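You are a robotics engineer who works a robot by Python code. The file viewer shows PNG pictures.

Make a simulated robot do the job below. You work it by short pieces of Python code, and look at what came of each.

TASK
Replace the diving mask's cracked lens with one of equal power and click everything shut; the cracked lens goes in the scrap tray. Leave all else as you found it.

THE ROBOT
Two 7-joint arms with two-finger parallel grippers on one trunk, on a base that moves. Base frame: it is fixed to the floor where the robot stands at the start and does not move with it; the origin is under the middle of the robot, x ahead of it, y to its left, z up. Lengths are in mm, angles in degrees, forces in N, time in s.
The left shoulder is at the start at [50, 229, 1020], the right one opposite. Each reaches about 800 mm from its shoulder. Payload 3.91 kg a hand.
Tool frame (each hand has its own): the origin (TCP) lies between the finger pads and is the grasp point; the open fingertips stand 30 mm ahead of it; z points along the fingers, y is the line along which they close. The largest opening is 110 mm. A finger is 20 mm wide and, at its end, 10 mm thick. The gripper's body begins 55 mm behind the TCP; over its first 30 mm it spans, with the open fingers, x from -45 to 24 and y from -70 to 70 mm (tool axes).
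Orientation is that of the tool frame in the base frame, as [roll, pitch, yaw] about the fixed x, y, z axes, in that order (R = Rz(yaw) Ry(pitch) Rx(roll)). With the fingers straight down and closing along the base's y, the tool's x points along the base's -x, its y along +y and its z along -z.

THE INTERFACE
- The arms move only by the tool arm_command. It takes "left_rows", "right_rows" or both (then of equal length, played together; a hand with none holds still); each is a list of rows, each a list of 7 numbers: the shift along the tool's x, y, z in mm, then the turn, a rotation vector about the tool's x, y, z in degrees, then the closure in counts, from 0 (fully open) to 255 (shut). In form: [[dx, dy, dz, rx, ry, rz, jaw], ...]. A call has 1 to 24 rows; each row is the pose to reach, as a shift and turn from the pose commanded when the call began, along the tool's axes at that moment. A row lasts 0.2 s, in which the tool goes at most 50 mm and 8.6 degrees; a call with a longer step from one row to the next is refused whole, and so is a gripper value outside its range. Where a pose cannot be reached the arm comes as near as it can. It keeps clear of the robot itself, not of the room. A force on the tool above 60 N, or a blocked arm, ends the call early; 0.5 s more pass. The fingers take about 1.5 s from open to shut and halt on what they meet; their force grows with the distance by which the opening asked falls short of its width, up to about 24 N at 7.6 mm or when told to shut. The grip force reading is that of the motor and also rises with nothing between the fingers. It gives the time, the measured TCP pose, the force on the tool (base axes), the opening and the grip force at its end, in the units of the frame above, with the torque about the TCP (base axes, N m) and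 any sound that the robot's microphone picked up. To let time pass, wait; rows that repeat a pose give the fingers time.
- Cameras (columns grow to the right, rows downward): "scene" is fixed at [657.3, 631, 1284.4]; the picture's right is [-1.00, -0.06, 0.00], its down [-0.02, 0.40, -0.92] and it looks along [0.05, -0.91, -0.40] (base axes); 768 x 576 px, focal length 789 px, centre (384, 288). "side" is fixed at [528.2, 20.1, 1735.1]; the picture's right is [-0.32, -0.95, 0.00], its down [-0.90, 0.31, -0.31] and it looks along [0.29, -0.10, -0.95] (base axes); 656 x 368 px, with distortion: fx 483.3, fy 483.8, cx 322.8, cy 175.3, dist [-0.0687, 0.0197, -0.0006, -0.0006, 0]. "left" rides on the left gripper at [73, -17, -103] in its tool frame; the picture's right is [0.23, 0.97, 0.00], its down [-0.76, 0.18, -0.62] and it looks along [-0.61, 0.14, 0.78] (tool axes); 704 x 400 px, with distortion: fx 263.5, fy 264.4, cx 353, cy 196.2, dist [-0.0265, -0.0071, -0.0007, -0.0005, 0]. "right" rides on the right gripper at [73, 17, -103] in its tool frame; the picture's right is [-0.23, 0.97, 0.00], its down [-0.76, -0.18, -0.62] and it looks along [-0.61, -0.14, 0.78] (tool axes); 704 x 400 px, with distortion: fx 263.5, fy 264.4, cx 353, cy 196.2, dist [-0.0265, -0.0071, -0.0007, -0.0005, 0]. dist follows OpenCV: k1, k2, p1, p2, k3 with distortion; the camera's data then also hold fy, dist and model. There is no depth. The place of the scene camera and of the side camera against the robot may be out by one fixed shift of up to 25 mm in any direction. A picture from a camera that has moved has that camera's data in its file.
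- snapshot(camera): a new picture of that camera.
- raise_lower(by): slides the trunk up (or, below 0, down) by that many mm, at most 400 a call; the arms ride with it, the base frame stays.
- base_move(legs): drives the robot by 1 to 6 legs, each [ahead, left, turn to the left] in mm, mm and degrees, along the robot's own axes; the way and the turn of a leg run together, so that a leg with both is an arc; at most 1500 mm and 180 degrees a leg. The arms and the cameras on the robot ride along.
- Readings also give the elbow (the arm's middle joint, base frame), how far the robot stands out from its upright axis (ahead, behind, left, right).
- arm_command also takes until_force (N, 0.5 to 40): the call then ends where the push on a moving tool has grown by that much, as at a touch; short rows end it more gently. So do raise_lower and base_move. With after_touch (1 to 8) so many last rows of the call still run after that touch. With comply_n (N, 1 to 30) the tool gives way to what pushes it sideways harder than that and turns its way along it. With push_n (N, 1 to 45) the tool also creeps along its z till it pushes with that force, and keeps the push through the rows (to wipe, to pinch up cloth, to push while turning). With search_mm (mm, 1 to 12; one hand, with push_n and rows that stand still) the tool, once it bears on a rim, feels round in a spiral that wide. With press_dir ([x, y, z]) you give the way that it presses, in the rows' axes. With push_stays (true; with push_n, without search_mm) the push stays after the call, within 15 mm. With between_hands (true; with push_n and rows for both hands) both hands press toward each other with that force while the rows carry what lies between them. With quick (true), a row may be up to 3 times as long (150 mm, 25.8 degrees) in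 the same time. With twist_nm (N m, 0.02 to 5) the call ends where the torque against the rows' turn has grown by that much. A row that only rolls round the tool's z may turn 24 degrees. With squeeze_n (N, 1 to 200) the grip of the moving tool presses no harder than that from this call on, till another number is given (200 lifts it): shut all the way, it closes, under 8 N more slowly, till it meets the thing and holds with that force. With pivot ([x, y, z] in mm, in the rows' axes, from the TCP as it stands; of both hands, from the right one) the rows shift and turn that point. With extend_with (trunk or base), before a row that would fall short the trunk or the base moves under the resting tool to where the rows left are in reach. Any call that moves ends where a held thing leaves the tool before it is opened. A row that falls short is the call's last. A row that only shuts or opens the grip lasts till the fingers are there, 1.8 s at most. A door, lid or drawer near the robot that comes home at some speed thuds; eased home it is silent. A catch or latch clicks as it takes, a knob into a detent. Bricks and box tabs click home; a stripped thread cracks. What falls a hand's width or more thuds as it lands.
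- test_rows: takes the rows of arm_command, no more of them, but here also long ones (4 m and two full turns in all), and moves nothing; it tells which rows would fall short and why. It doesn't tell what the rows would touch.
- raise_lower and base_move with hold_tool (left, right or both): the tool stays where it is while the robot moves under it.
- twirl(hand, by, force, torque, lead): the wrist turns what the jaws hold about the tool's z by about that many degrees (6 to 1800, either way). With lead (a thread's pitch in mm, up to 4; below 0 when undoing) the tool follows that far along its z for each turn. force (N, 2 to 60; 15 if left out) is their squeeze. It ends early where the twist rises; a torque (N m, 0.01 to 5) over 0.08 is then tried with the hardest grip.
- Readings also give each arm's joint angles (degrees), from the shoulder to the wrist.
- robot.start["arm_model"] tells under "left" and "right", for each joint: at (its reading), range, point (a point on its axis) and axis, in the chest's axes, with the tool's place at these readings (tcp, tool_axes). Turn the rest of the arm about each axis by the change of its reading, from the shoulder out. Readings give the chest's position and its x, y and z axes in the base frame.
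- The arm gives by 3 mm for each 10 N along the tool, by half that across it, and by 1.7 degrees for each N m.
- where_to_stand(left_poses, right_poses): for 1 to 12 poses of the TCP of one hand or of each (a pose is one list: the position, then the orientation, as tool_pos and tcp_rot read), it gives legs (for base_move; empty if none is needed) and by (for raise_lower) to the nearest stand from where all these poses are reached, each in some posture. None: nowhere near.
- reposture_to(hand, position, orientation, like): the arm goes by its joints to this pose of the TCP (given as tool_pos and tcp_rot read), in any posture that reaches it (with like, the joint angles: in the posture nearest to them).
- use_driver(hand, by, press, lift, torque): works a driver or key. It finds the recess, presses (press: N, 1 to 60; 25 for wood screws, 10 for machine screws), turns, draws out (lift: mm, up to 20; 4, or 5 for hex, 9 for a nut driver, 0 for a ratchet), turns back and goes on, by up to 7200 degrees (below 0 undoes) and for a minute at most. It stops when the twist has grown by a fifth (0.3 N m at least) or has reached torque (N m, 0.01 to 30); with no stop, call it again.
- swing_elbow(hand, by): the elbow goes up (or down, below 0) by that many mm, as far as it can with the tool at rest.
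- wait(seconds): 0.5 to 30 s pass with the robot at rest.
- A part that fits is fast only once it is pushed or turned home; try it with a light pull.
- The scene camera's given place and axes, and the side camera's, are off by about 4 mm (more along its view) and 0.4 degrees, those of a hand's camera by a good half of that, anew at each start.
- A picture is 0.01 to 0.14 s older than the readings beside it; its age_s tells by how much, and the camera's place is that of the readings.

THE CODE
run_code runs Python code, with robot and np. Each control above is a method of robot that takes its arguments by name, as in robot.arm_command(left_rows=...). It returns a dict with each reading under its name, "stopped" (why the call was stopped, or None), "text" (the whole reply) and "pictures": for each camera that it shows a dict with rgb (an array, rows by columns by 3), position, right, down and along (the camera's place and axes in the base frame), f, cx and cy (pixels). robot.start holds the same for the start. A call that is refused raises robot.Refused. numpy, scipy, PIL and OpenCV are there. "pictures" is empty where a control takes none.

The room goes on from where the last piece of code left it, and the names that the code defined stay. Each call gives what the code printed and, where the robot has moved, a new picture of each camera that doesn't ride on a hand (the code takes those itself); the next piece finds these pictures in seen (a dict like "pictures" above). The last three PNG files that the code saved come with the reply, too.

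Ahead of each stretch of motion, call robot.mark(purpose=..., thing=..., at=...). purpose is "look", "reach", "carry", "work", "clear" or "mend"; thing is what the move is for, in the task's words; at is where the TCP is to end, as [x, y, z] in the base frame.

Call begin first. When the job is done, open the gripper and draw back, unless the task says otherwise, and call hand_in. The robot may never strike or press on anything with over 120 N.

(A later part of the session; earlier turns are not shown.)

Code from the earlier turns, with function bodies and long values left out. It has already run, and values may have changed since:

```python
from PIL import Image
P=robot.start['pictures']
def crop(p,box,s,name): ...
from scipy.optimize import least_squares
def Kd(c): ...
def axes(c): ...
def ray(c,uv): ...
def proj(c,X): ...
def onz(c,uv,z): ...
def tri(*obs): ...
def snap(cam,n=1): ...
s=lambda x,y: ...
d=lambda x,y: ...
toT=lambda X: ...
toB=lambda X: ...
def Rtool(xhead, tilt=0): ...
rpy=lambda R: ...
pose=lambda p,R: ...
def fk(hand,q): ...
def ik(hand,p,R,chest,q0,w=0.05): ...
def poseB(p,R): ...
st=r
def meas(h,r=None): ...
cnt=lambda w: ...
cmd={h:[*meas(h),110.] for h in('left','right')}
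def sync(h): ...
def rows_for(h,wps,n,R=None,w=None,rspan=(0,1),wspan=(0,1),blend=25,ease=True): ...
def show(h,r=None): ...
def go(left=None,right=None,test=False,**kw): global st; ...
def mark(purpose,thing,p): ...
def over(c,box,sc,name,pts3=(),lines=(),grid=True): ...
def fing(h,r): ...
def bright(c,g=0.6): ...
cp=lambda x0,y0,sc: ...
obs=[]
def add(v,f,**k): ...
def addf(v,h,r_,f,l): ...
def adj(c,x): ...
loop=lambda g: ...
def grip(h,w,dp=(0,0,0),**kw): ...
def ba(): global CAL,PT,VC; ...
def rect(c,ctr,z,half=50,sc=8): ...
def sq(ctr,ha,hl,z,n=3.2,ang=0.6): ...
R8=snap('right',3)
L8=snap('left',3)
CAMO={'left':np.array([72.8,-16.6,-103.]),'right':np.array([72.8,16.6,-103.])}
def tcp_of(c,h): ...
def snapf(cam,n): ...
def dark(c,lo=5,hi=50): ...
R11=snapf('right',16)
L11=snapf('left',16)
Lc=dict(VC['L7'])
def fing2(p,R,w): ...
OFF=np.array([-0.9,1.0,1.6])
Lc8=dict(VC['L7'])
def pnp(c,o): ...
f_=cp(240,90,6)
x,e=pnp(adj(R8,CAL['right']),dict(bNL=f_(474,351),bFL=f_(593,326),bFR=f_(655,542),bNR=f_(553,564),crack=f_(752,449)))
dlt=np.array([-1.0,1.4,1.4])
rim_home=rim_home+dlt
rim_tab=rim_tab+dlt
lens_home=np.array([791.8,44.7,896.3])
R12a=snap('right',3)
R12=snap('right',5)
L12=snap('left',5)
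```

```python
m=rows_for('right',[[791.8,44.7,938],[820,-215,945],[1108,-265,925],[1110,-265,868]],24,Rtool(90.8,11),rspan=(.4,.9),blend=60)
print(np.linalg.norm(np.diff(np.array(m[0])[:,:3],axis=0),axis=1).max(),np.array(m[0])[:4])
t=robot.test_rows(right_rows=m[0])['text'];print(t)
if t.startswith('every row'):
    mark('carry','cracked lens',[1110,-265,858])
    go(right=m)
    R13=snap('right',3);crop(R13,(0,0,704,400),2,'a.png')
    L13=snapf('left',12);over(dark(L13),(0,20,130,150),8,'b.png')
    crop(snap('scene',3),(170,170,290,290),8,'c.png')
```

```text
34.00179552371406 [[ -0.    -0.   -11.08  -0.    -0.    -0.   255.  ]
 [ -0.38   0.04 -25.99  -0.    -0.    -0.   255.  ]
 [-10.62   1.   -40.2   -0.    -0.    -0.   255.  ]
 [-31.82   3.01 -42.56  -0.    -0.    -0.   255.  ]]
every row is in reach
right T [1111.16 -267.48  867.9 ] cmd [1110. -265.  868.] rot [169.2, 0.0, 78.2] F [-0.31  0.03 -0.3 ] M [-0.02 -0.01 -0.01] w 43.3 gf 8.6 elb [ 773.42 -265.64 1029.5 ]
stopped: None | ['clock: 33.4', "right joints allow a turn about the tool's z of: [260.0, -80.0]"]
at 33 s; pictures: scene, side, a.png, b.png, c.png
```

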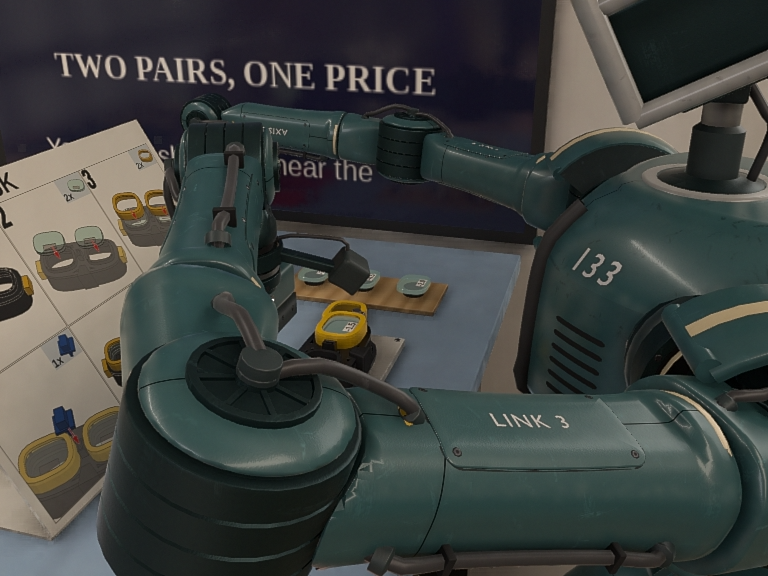

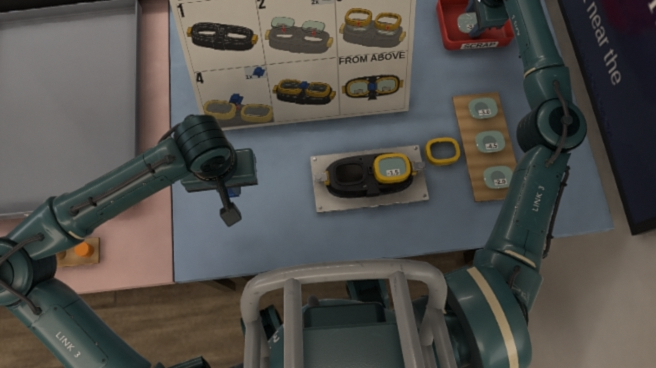

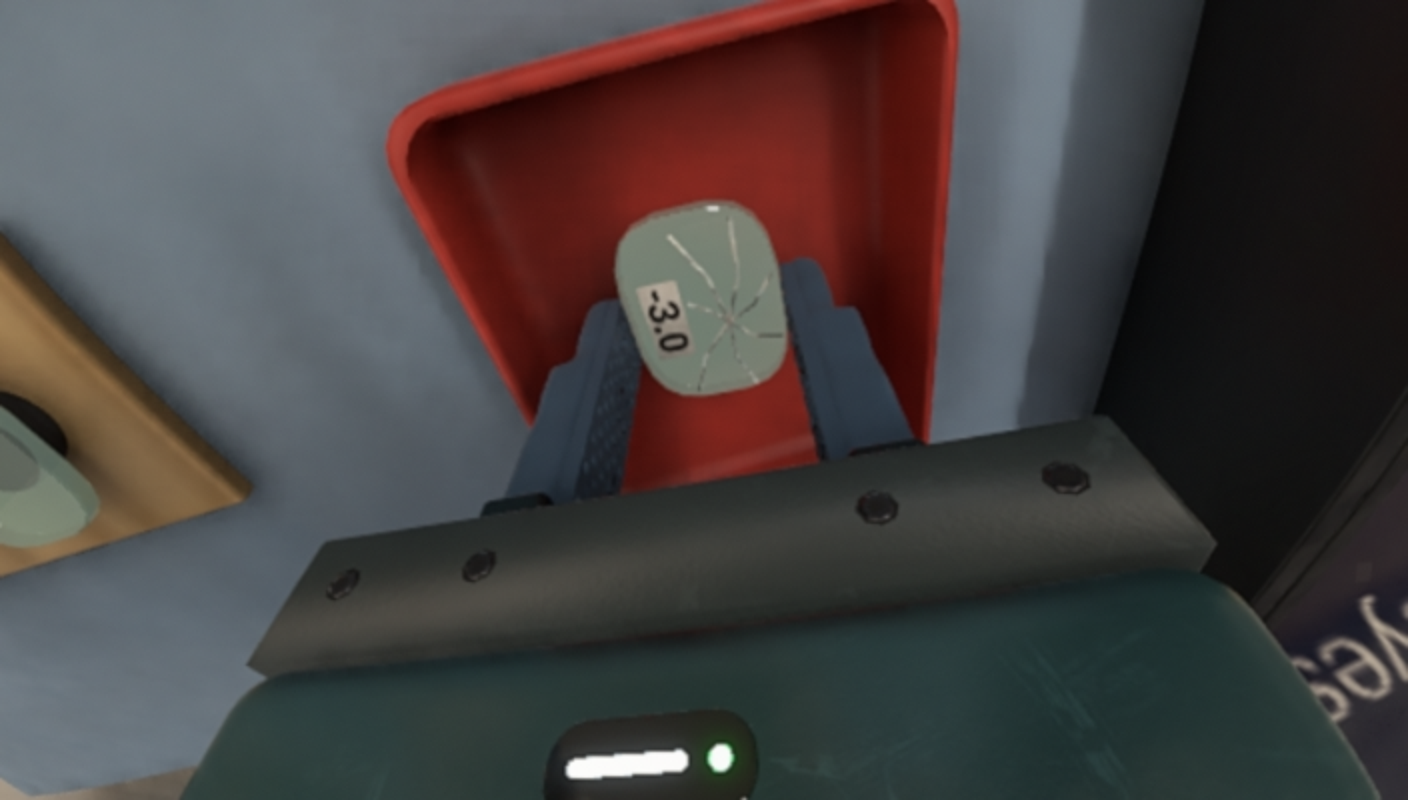

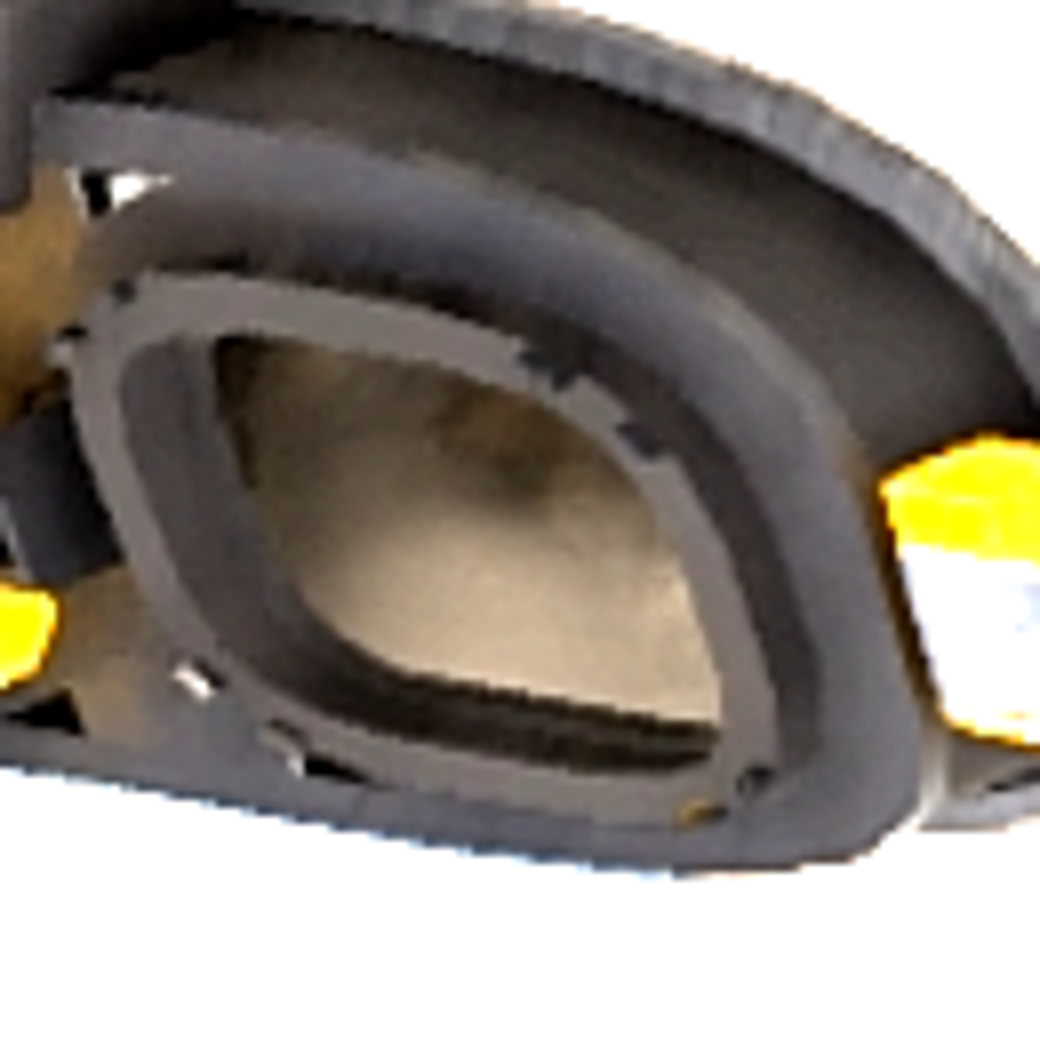

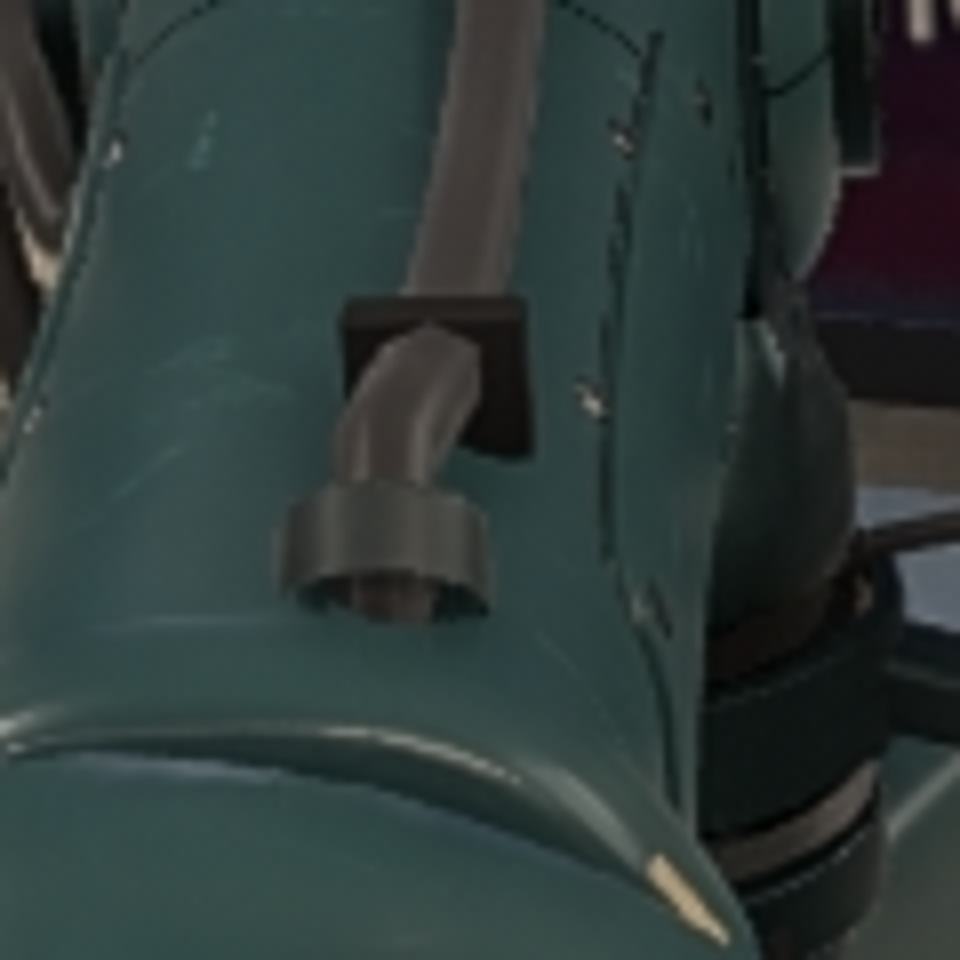

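```python
go(right=rows_for('right',[[1111,-265,857]],4,ease=False),until_force=2.5)
if st['stopped']: cmd['right'][0][2]=st['right_tool_pos'][2]
mark('clear','cracked lens',[1105,-265,910])
grip('right',55)
mark('reach','-3.0 spare lens',[908.7,-246.5,870])
go(right=rows_for('right',[[1106,-265,915],[908.7,-246.5,912],[908.7,-246.5,885]],12,Rtool(90.8),rspan=(.15,.8),blend=28))
R14=snap('right',5);st14=st;print(tcp_of(R14,'right'))
crop(R14,(0,0,704,400),2,'a.png')
over(bright(adj(R14,CAL['right']),.8),(260,80,450,230),8,'b.png',lines=[loop('d')])
Image.fromarray(rect(adj(R14,CAL['right']),(908.7,-246.5),845,half=40,sc=12)).save('c.png')
```

```text
right T [1112.62 -264.89  858.9 ] cmd [1111. -265.  857.] rot [169.3, 0.0, 78.2] F [-0.79 -0.59  0.5 ] M [ 0.02  0.02 -0.01] w 43.3 gf 8.7 elb [ 775.45 -265.07 1027.3 ]
stopped: stopped in row 4 (right hand): the force on the tool changed by as much as was asked; the commanded pose now lies on the row's line, as far along as the tool got | ['clock: 34.9', "right joints allow a turn about the tool's z of: [260.0, -80.0]", "stopped in row 4 (right hand): the force on the tool changed by as much as was asked; the commanded pose now lies on the row's line, as far along as the tool got"]
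right T [1113.01 -265.73  860.  ] cmd [1111.  -265.   858.9] rot [169.3, 0.0, 78.2] F [0.02 0.82 2.1 ] M [ 0.    0.07 -0.01] w 55.0 gf 0.1 elb [ 775.45 -265.07 1027.3 ]
stopped: None | ['clock: 35.5', "right joints allow a turn about the tool's z of: [260.0, -80.0]"]
right T [ 909.7  -247.45  885.5 ] cmd [ 908.7 -246.5  885. ] rot [179.9, -0.2, 78.2] F [ 0.44  1.23 -0.1 ] M [0.01 0.02 0.02] w 55.1 gf 0.0 elb [ 649.96 -386.35 1024.4 ]
stopped: None | ['clock: 38.2', "right joints allow a turn about the tool's z of: [230.0, -110.0]"]
[ 909.68 -247.31  885.02]
at 38 s; pictures: scene, side, a.png, b.png, c.png
```

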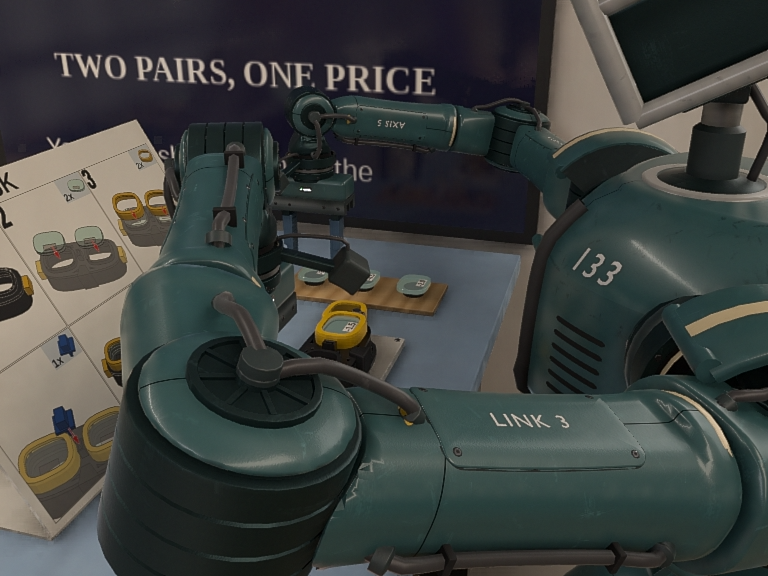

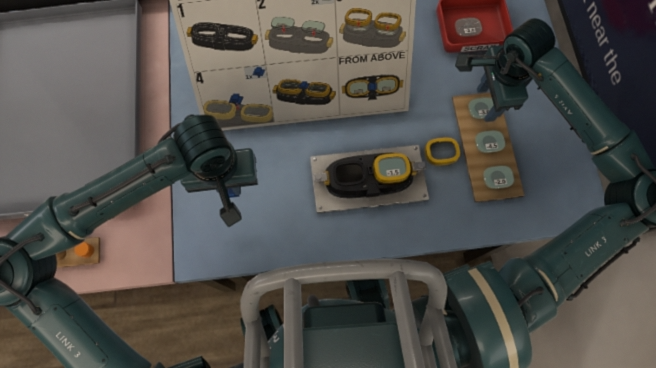

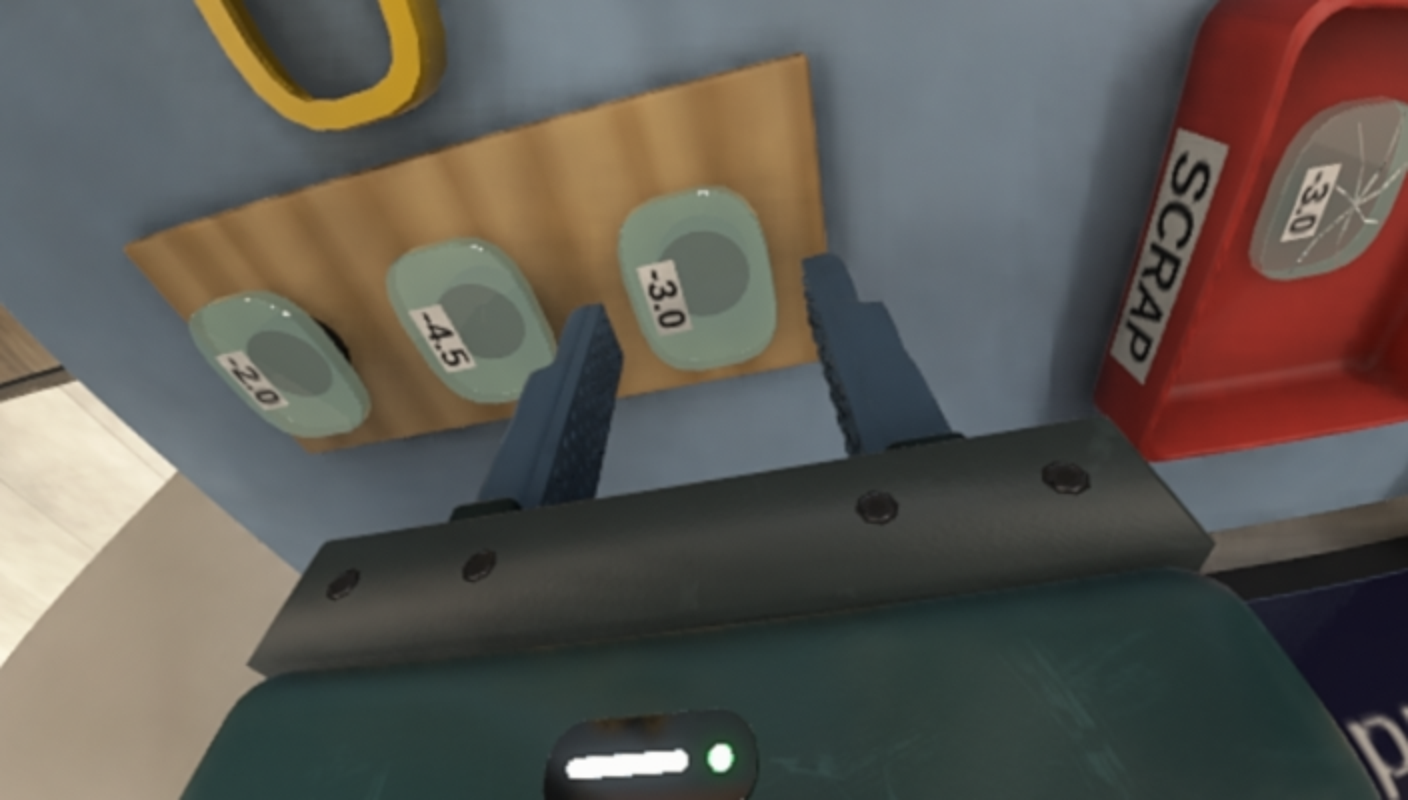

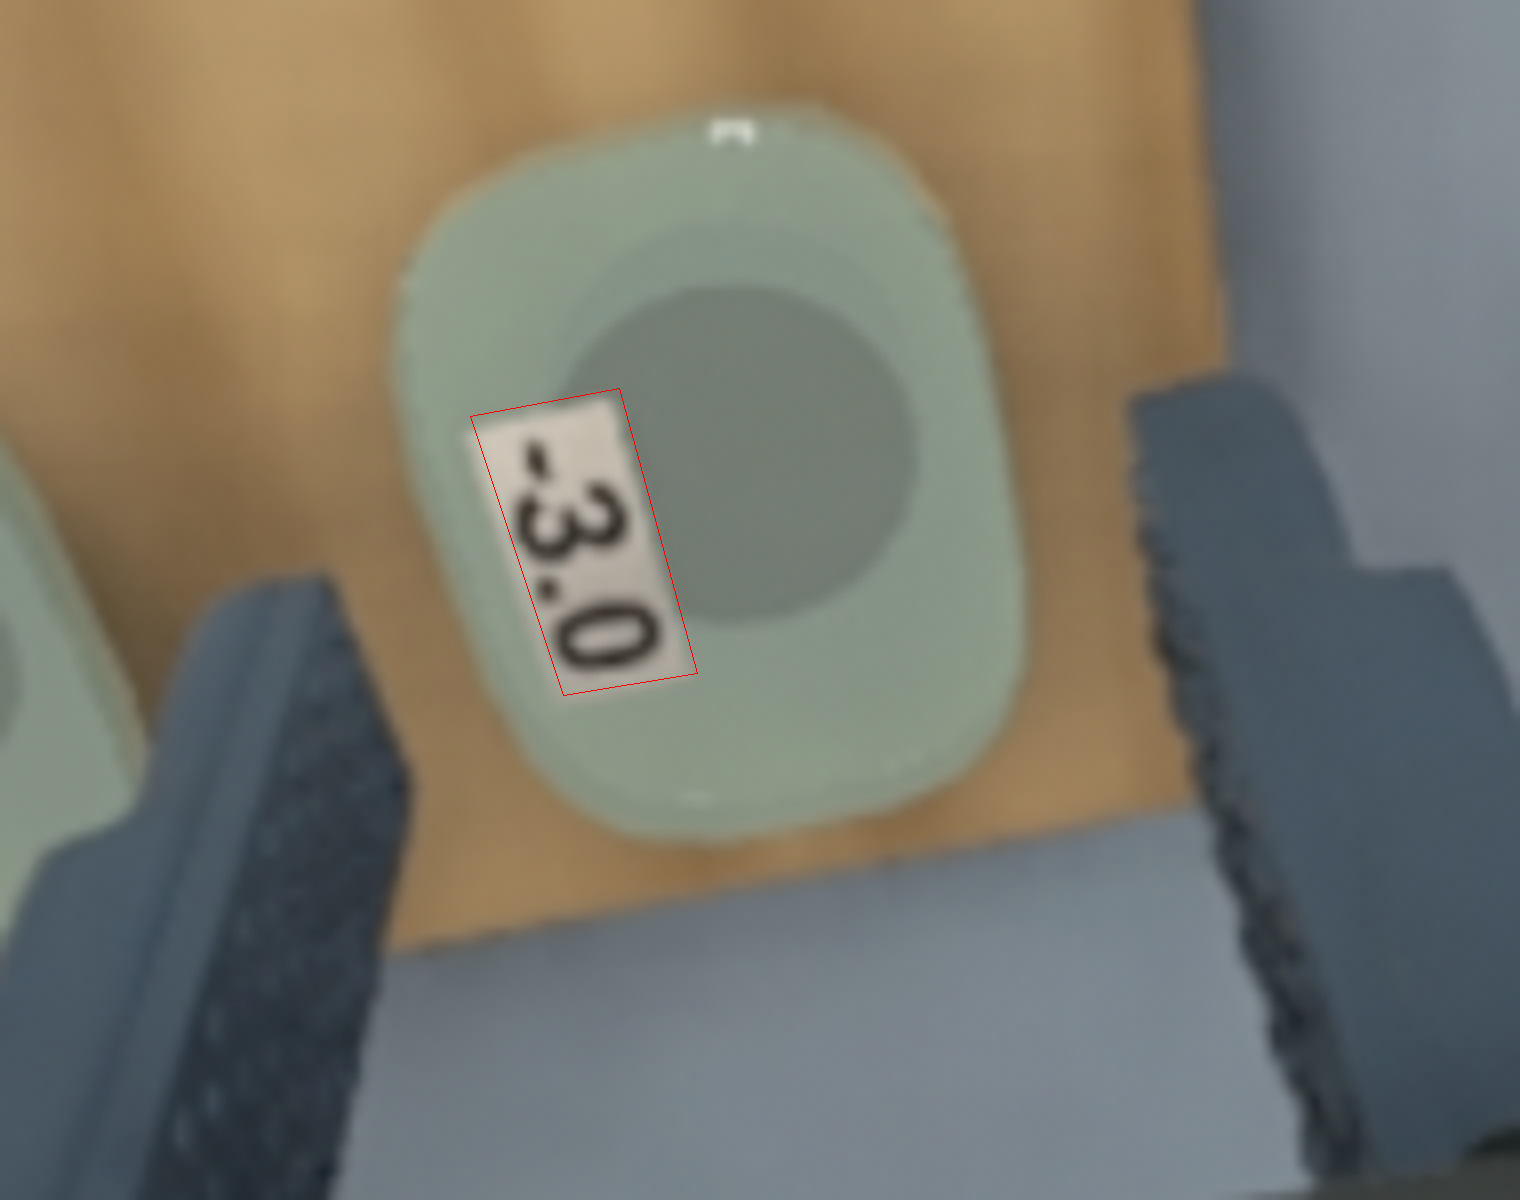

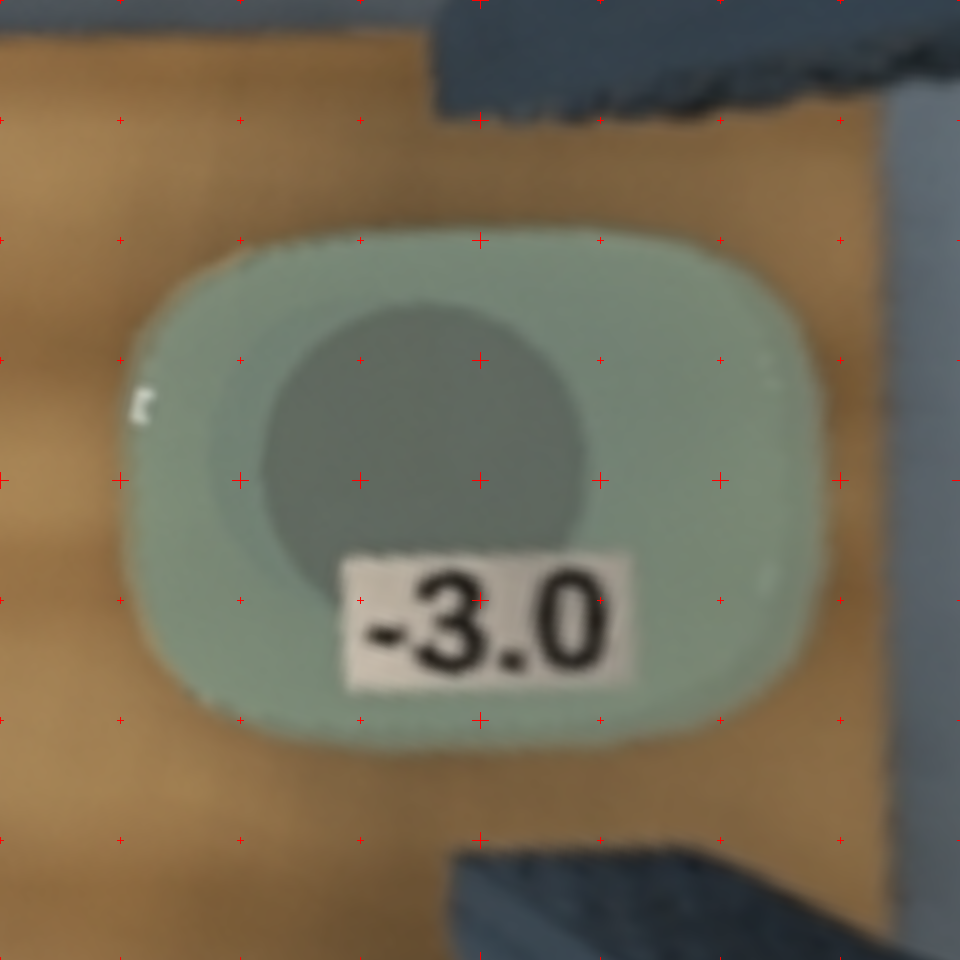

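```python
f_=cp(260,80,8);c14=adj(R14,CAL['right'])
o14=dict(dNL=f_(464,432),dFL=f_(613,397),dFR=f_(694,679),dNR=f_(566,710))
for k,uv in o14.items(): print(k,toT(tri((c14,uv),(VC['R1'],[q[2] for q in obs if q[:2]==('R1',k)][0]))[0]))
print(toT(tri((c14,np.mean(list(o14.values()),0)),(VC['L2'],(131/2,313/2)))[0]))
go(right=rows_for('right',[[907.2,-246.6,870.3]],3,Rtool(91.0)))
R15=snap('right',5);print(tcp_of(R15,'right'))
def rectT(c,zt=25,half=36,sc=12,h='right',Rm=None):
    # picture rectified on a plane fixed in the tool frame
    c2=dict(CT[h]);c2['rgb']=c['rgb'];return rect(c2,(0,0),-zt,half,sc)
CT={}
for h,c,R in(('right',P['right'],meas('right',robot.start)[1]),('left',P['left'],meas('left',robot.start)[1])):
    Q=Rtool(90 if h=='right' else 180)@R.T;c2=dict(c);c2['position']=Q@R@CAMO[h]
    for k in('right','down','along'):c2[k]=Q@c[k]
    CT[h]=adj(c2,CAL[h])
Image.fromarray(np.hstack([rectT(c,half=40,sc=10) for c in(R13,R15)])).save('a.png')
```

```text
dNL [ 891.37 -234.6   844.97]
dFL [ 902.65 -234.32  845.51]
dFR [ 903.   -258.46  846.17]
dNR [ 892.26 -259.51  844.73]
[ 897.32 -246.38  845.01]
right T [ 908.64 -247.29  871.4 ] cmd [ 907.2 -246.6  870.3] rot [179.8, -0.2, 78.2] F [-0.01  0.51  0.3 ] M [-0.02 -0.    0.02] w 55.1 gf 0.2 elb [ 644.07 -390.67 1023.  ]
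stopped: None | ['clock: 39.2', "right joints allow a turn about the tool's z of: [230.0, -110.0]"]
[ 908.96 -247.41  870.09]
at 39 s; pictures: scene, side, a.png
```

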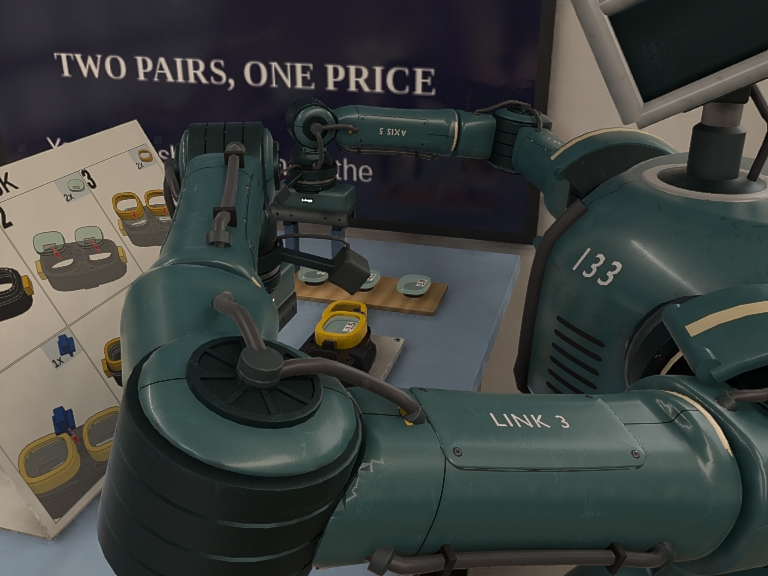

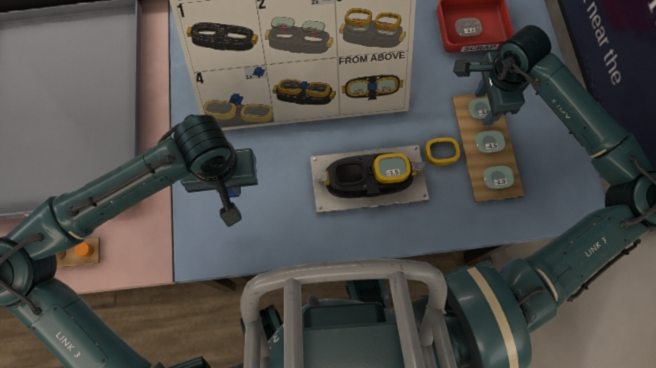

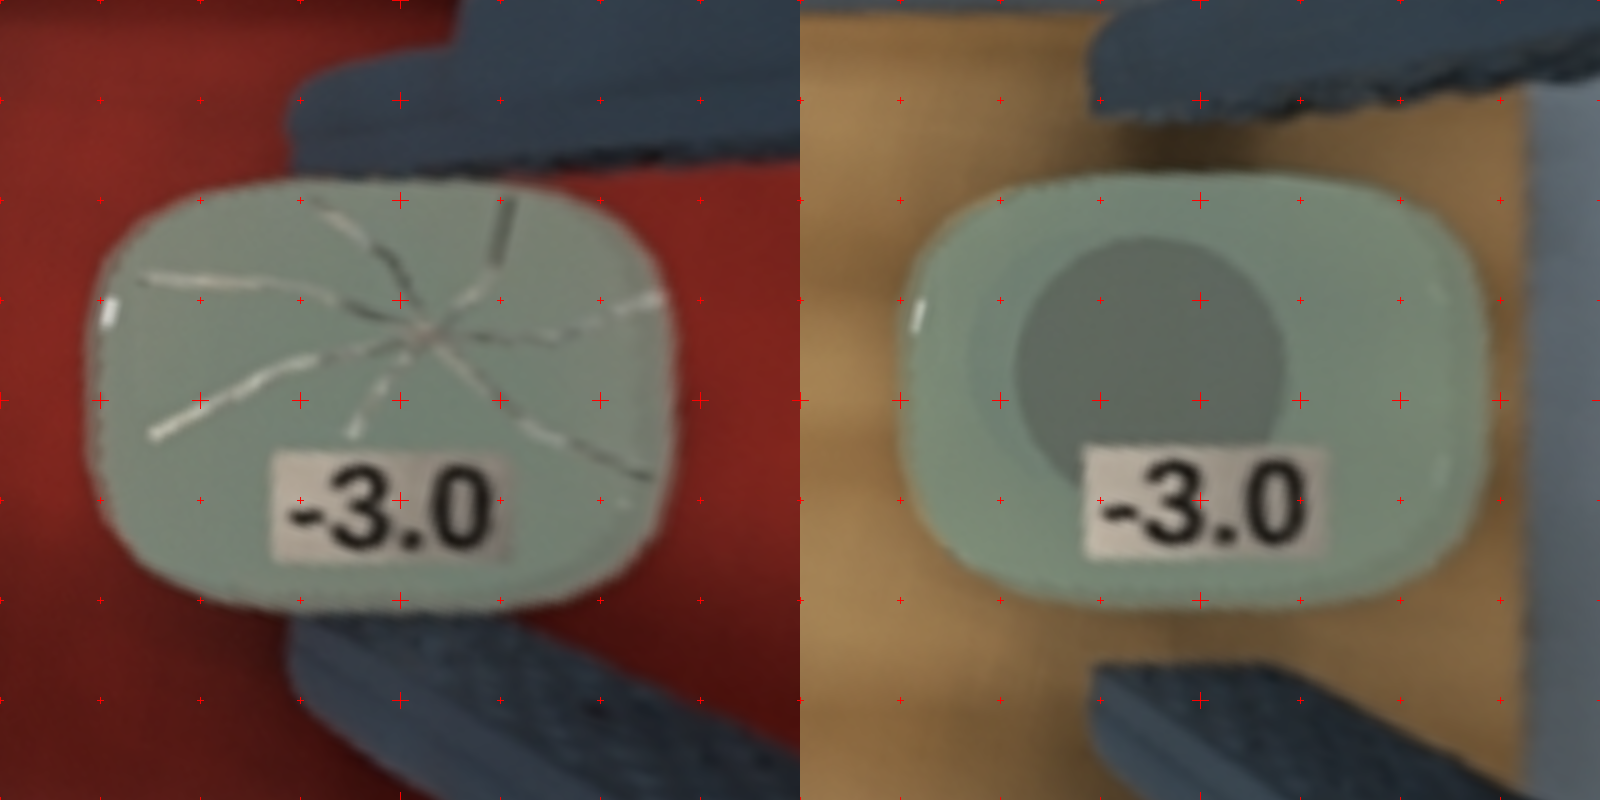

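```python
grip('right',0,squeeze_n=10)
R15b=snap('right',3)
p=toT(cmd['right'][0])
mark('carry','-3.0 spare lens',[792,44.6,896])
go(right=rows_for('right',[[p[0],p[1],915],[830,-150,932],[792.3,44.3,930],[792.3,44.3,901]],15,Rtool(90.9),blend=28))
R16=snapf('right',8);L16=snapf('left',8);print(tcp_of(R16,'right'))
Image.fromarray(np.hstack([rectT(bright(c,.5),half=50,sc=8) for c in(R12a,R16)])).save('a.png')
Lc['rgb']=L16['rgb'];Lc['f32']=L16['f32']
over(bright(Lc,.5),(0,20,130,150),8,'b.png',lines=[[X+[0,0,5] for X in loop('b')]])
over(dark(R16),(260,80,450,230),7,'c.png')
```

```text
right T [ 908.64 -247.29  871.3 ] cmd [ 907.2 -246.6  870.3] rot [179.8, -0.2, 78.2] F [0.4 0.5 0.3] M [-0.01  0.02  0.  ] w 43.1 gf 9.2 elb [ 644.07 -390.67 1023.  ]
stopped: None | ['clock: 40.4', "right joints allow a turn about the tool's z of: [230.0, -110.0]"]
right T [791.75  46.74 902.  ] cmd [792.3  44.3 901. ] rot [179.8, -0.2, 78.2] F [ 0.23  0.36 -0.2 ] M [ 0.01 -0.04 -0.03] w 43.1 gf 8.6 elb [ 776.95 -251.9  1060.  ]
stopped: None | ['clock: 43.9', "right joints allow a turn about the tool's z of: [170.0, -170.0]"]
[790.64  45.26 901.99]
at 44 s; pictures: scene, side, a.png, b.png, c.png
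```

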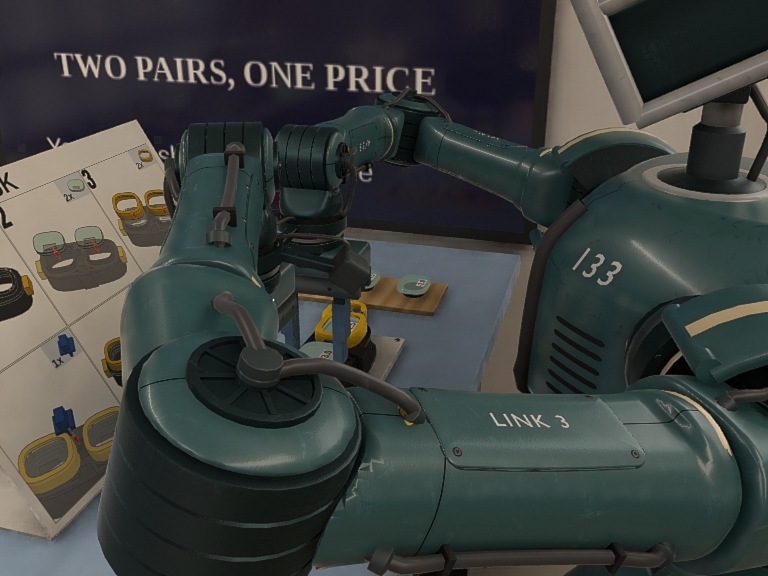

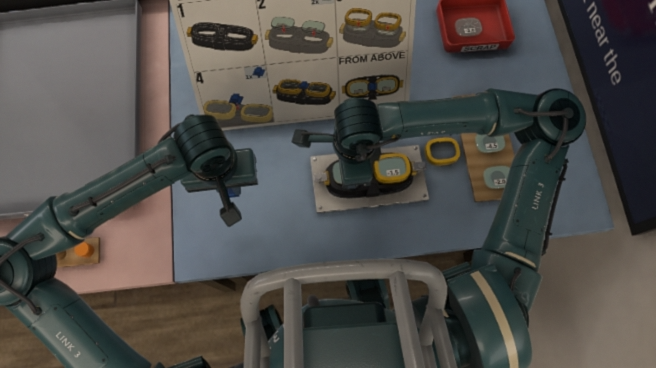

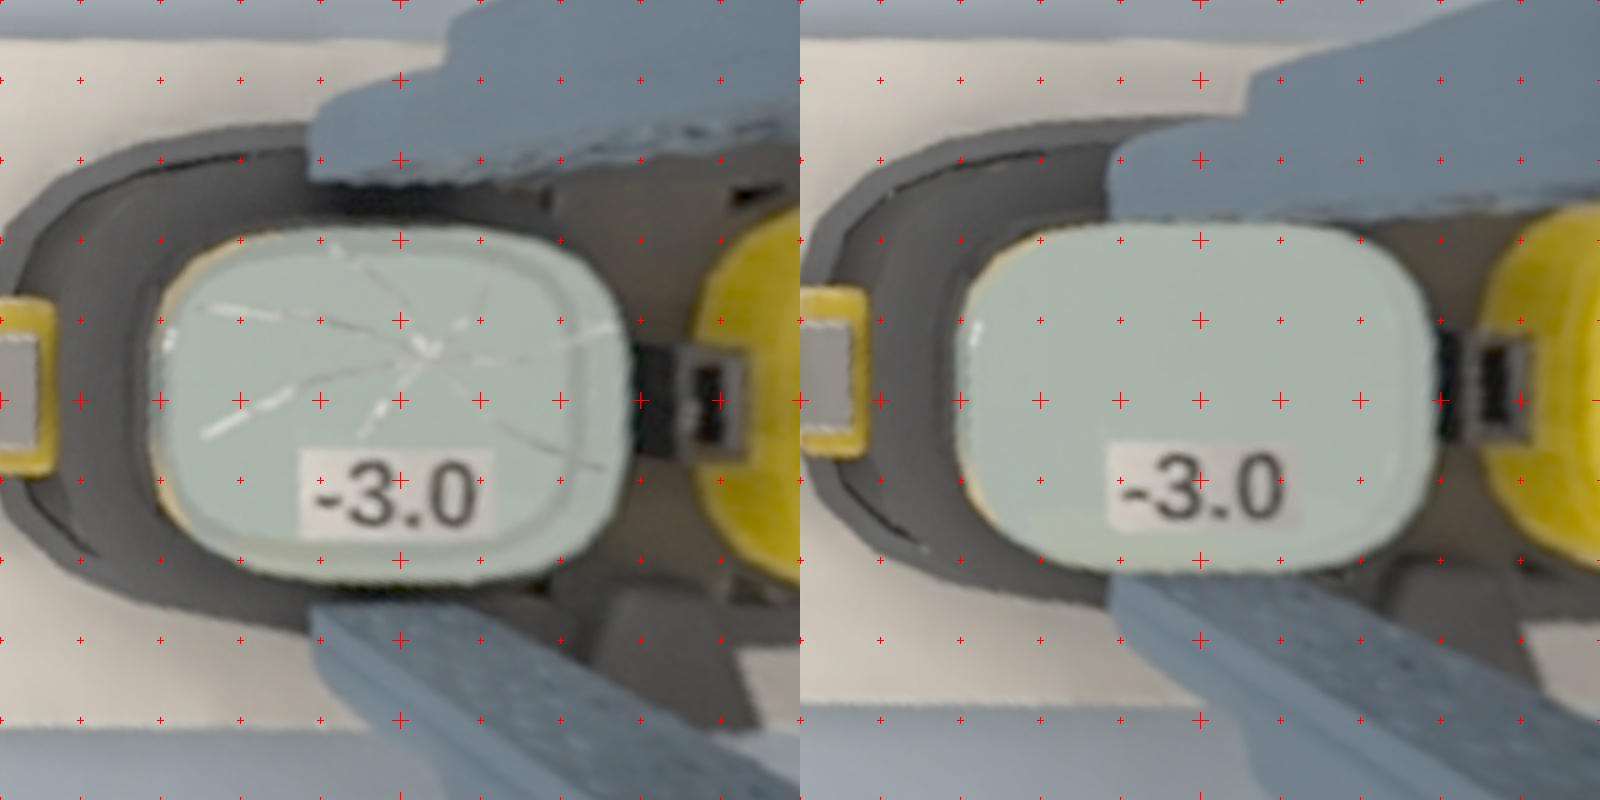

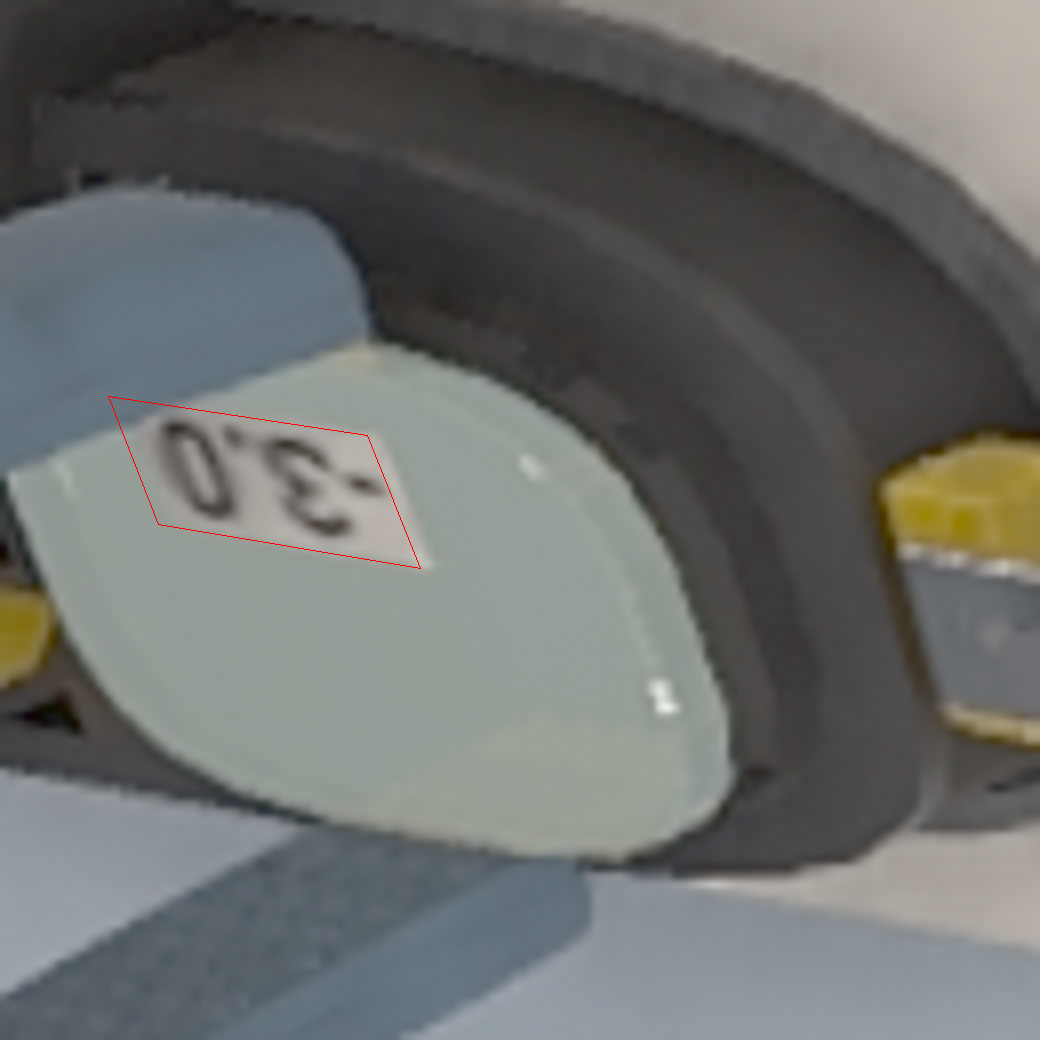

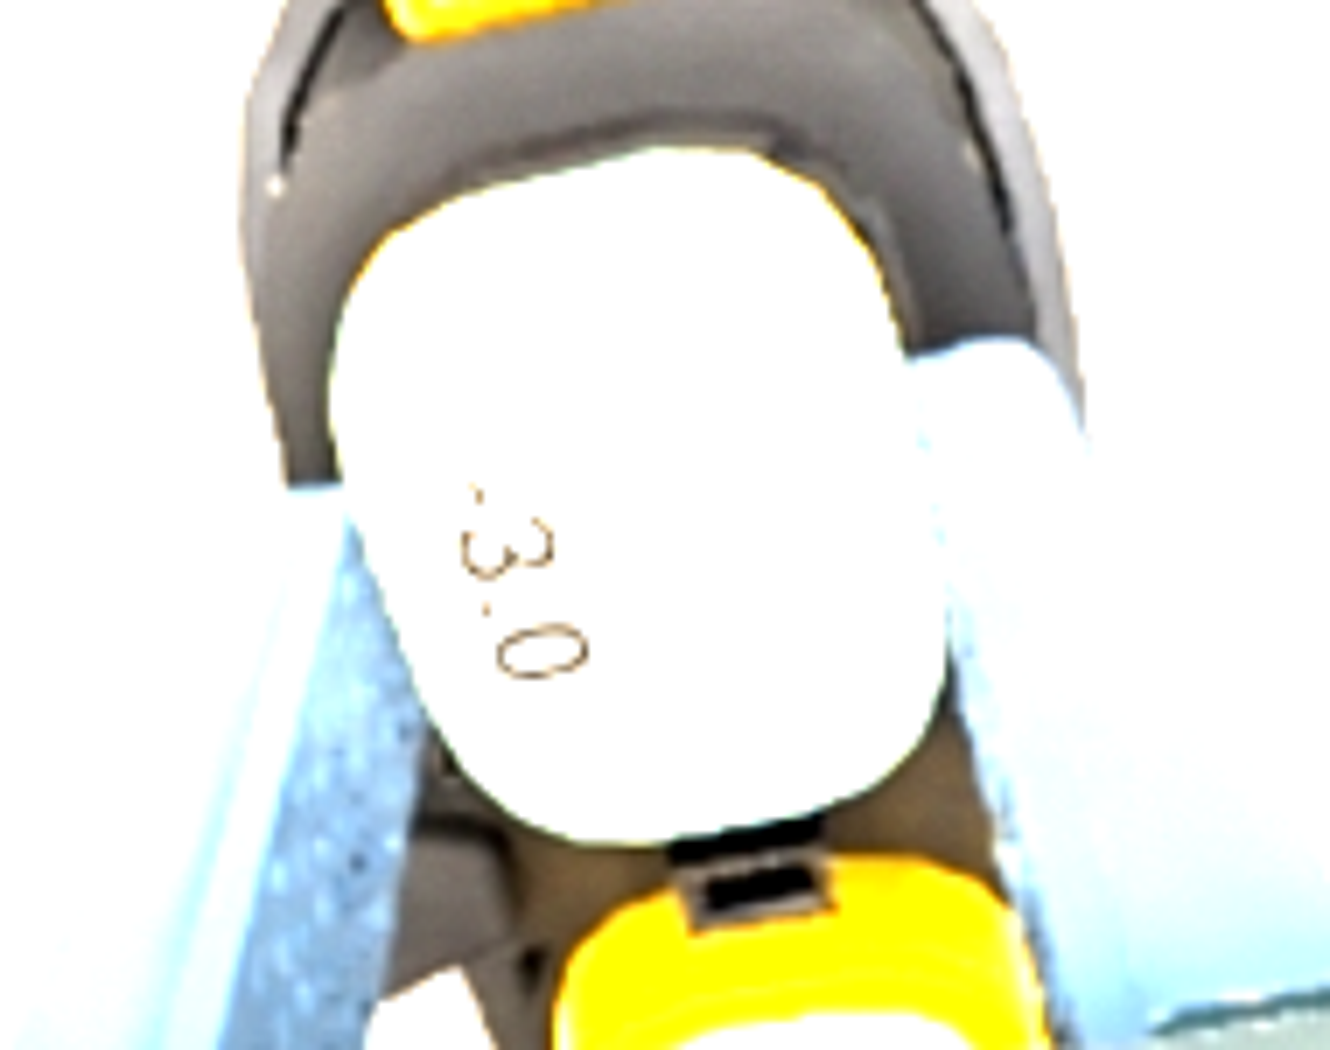

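```python
go(right=rows_for('right',[[792.6,43.2,899.5],[792.6,43.2,893.5]],7,ease=False,blend=.5),until_force=2)
R17=snapf('right',8);L17=snapf('left',8);print(tcp_of(R17,'right'))
Image.fromarray(np.hstack([rectT(bright(c,.5),half=50,sc=8) for c in(R12a,R17)])).save('a.png')
Lc['rgb']=L17['rgb'];Lc['f32']=L17['f32']
over(bright(Lc,.5),(0,20,130,150),8,'b.png',lines=[loop('b')])
Lc['rgb']=L11['rgb']
over(bright(Lc,.5),(0,20,130,150),8,'c.png',lines=[loop('b')])
```

```text
right T [790.49  44.6  898.  ] cmd [792.6  43.2 893.5] rot [179.8, -0.2, 78.2] F [ 0.62 -0.47 -0.4 ] M [0.   0.   0.03] w 43.1 gf 8.6 elb [ 780.73 -256.78 1060.7 ]
stopped: stopped in row 6 (right hand): the force on the tool changed by as much as was asked; the commanded pose now lies on the row's line, as far along as the tool got | ['clock: 45.5', "right joints allow a turn about the tool's z of: [170.0, -170.0]", "stopped in row 6 (right hand): the force on the tool changed by as much as was asked; the commanded pose now lies on the row's line, as far along as the tool got"]
[791.96  43.52 896.59]
at 46 s; pictures: scene, side, a.png, b.png, c.png
```

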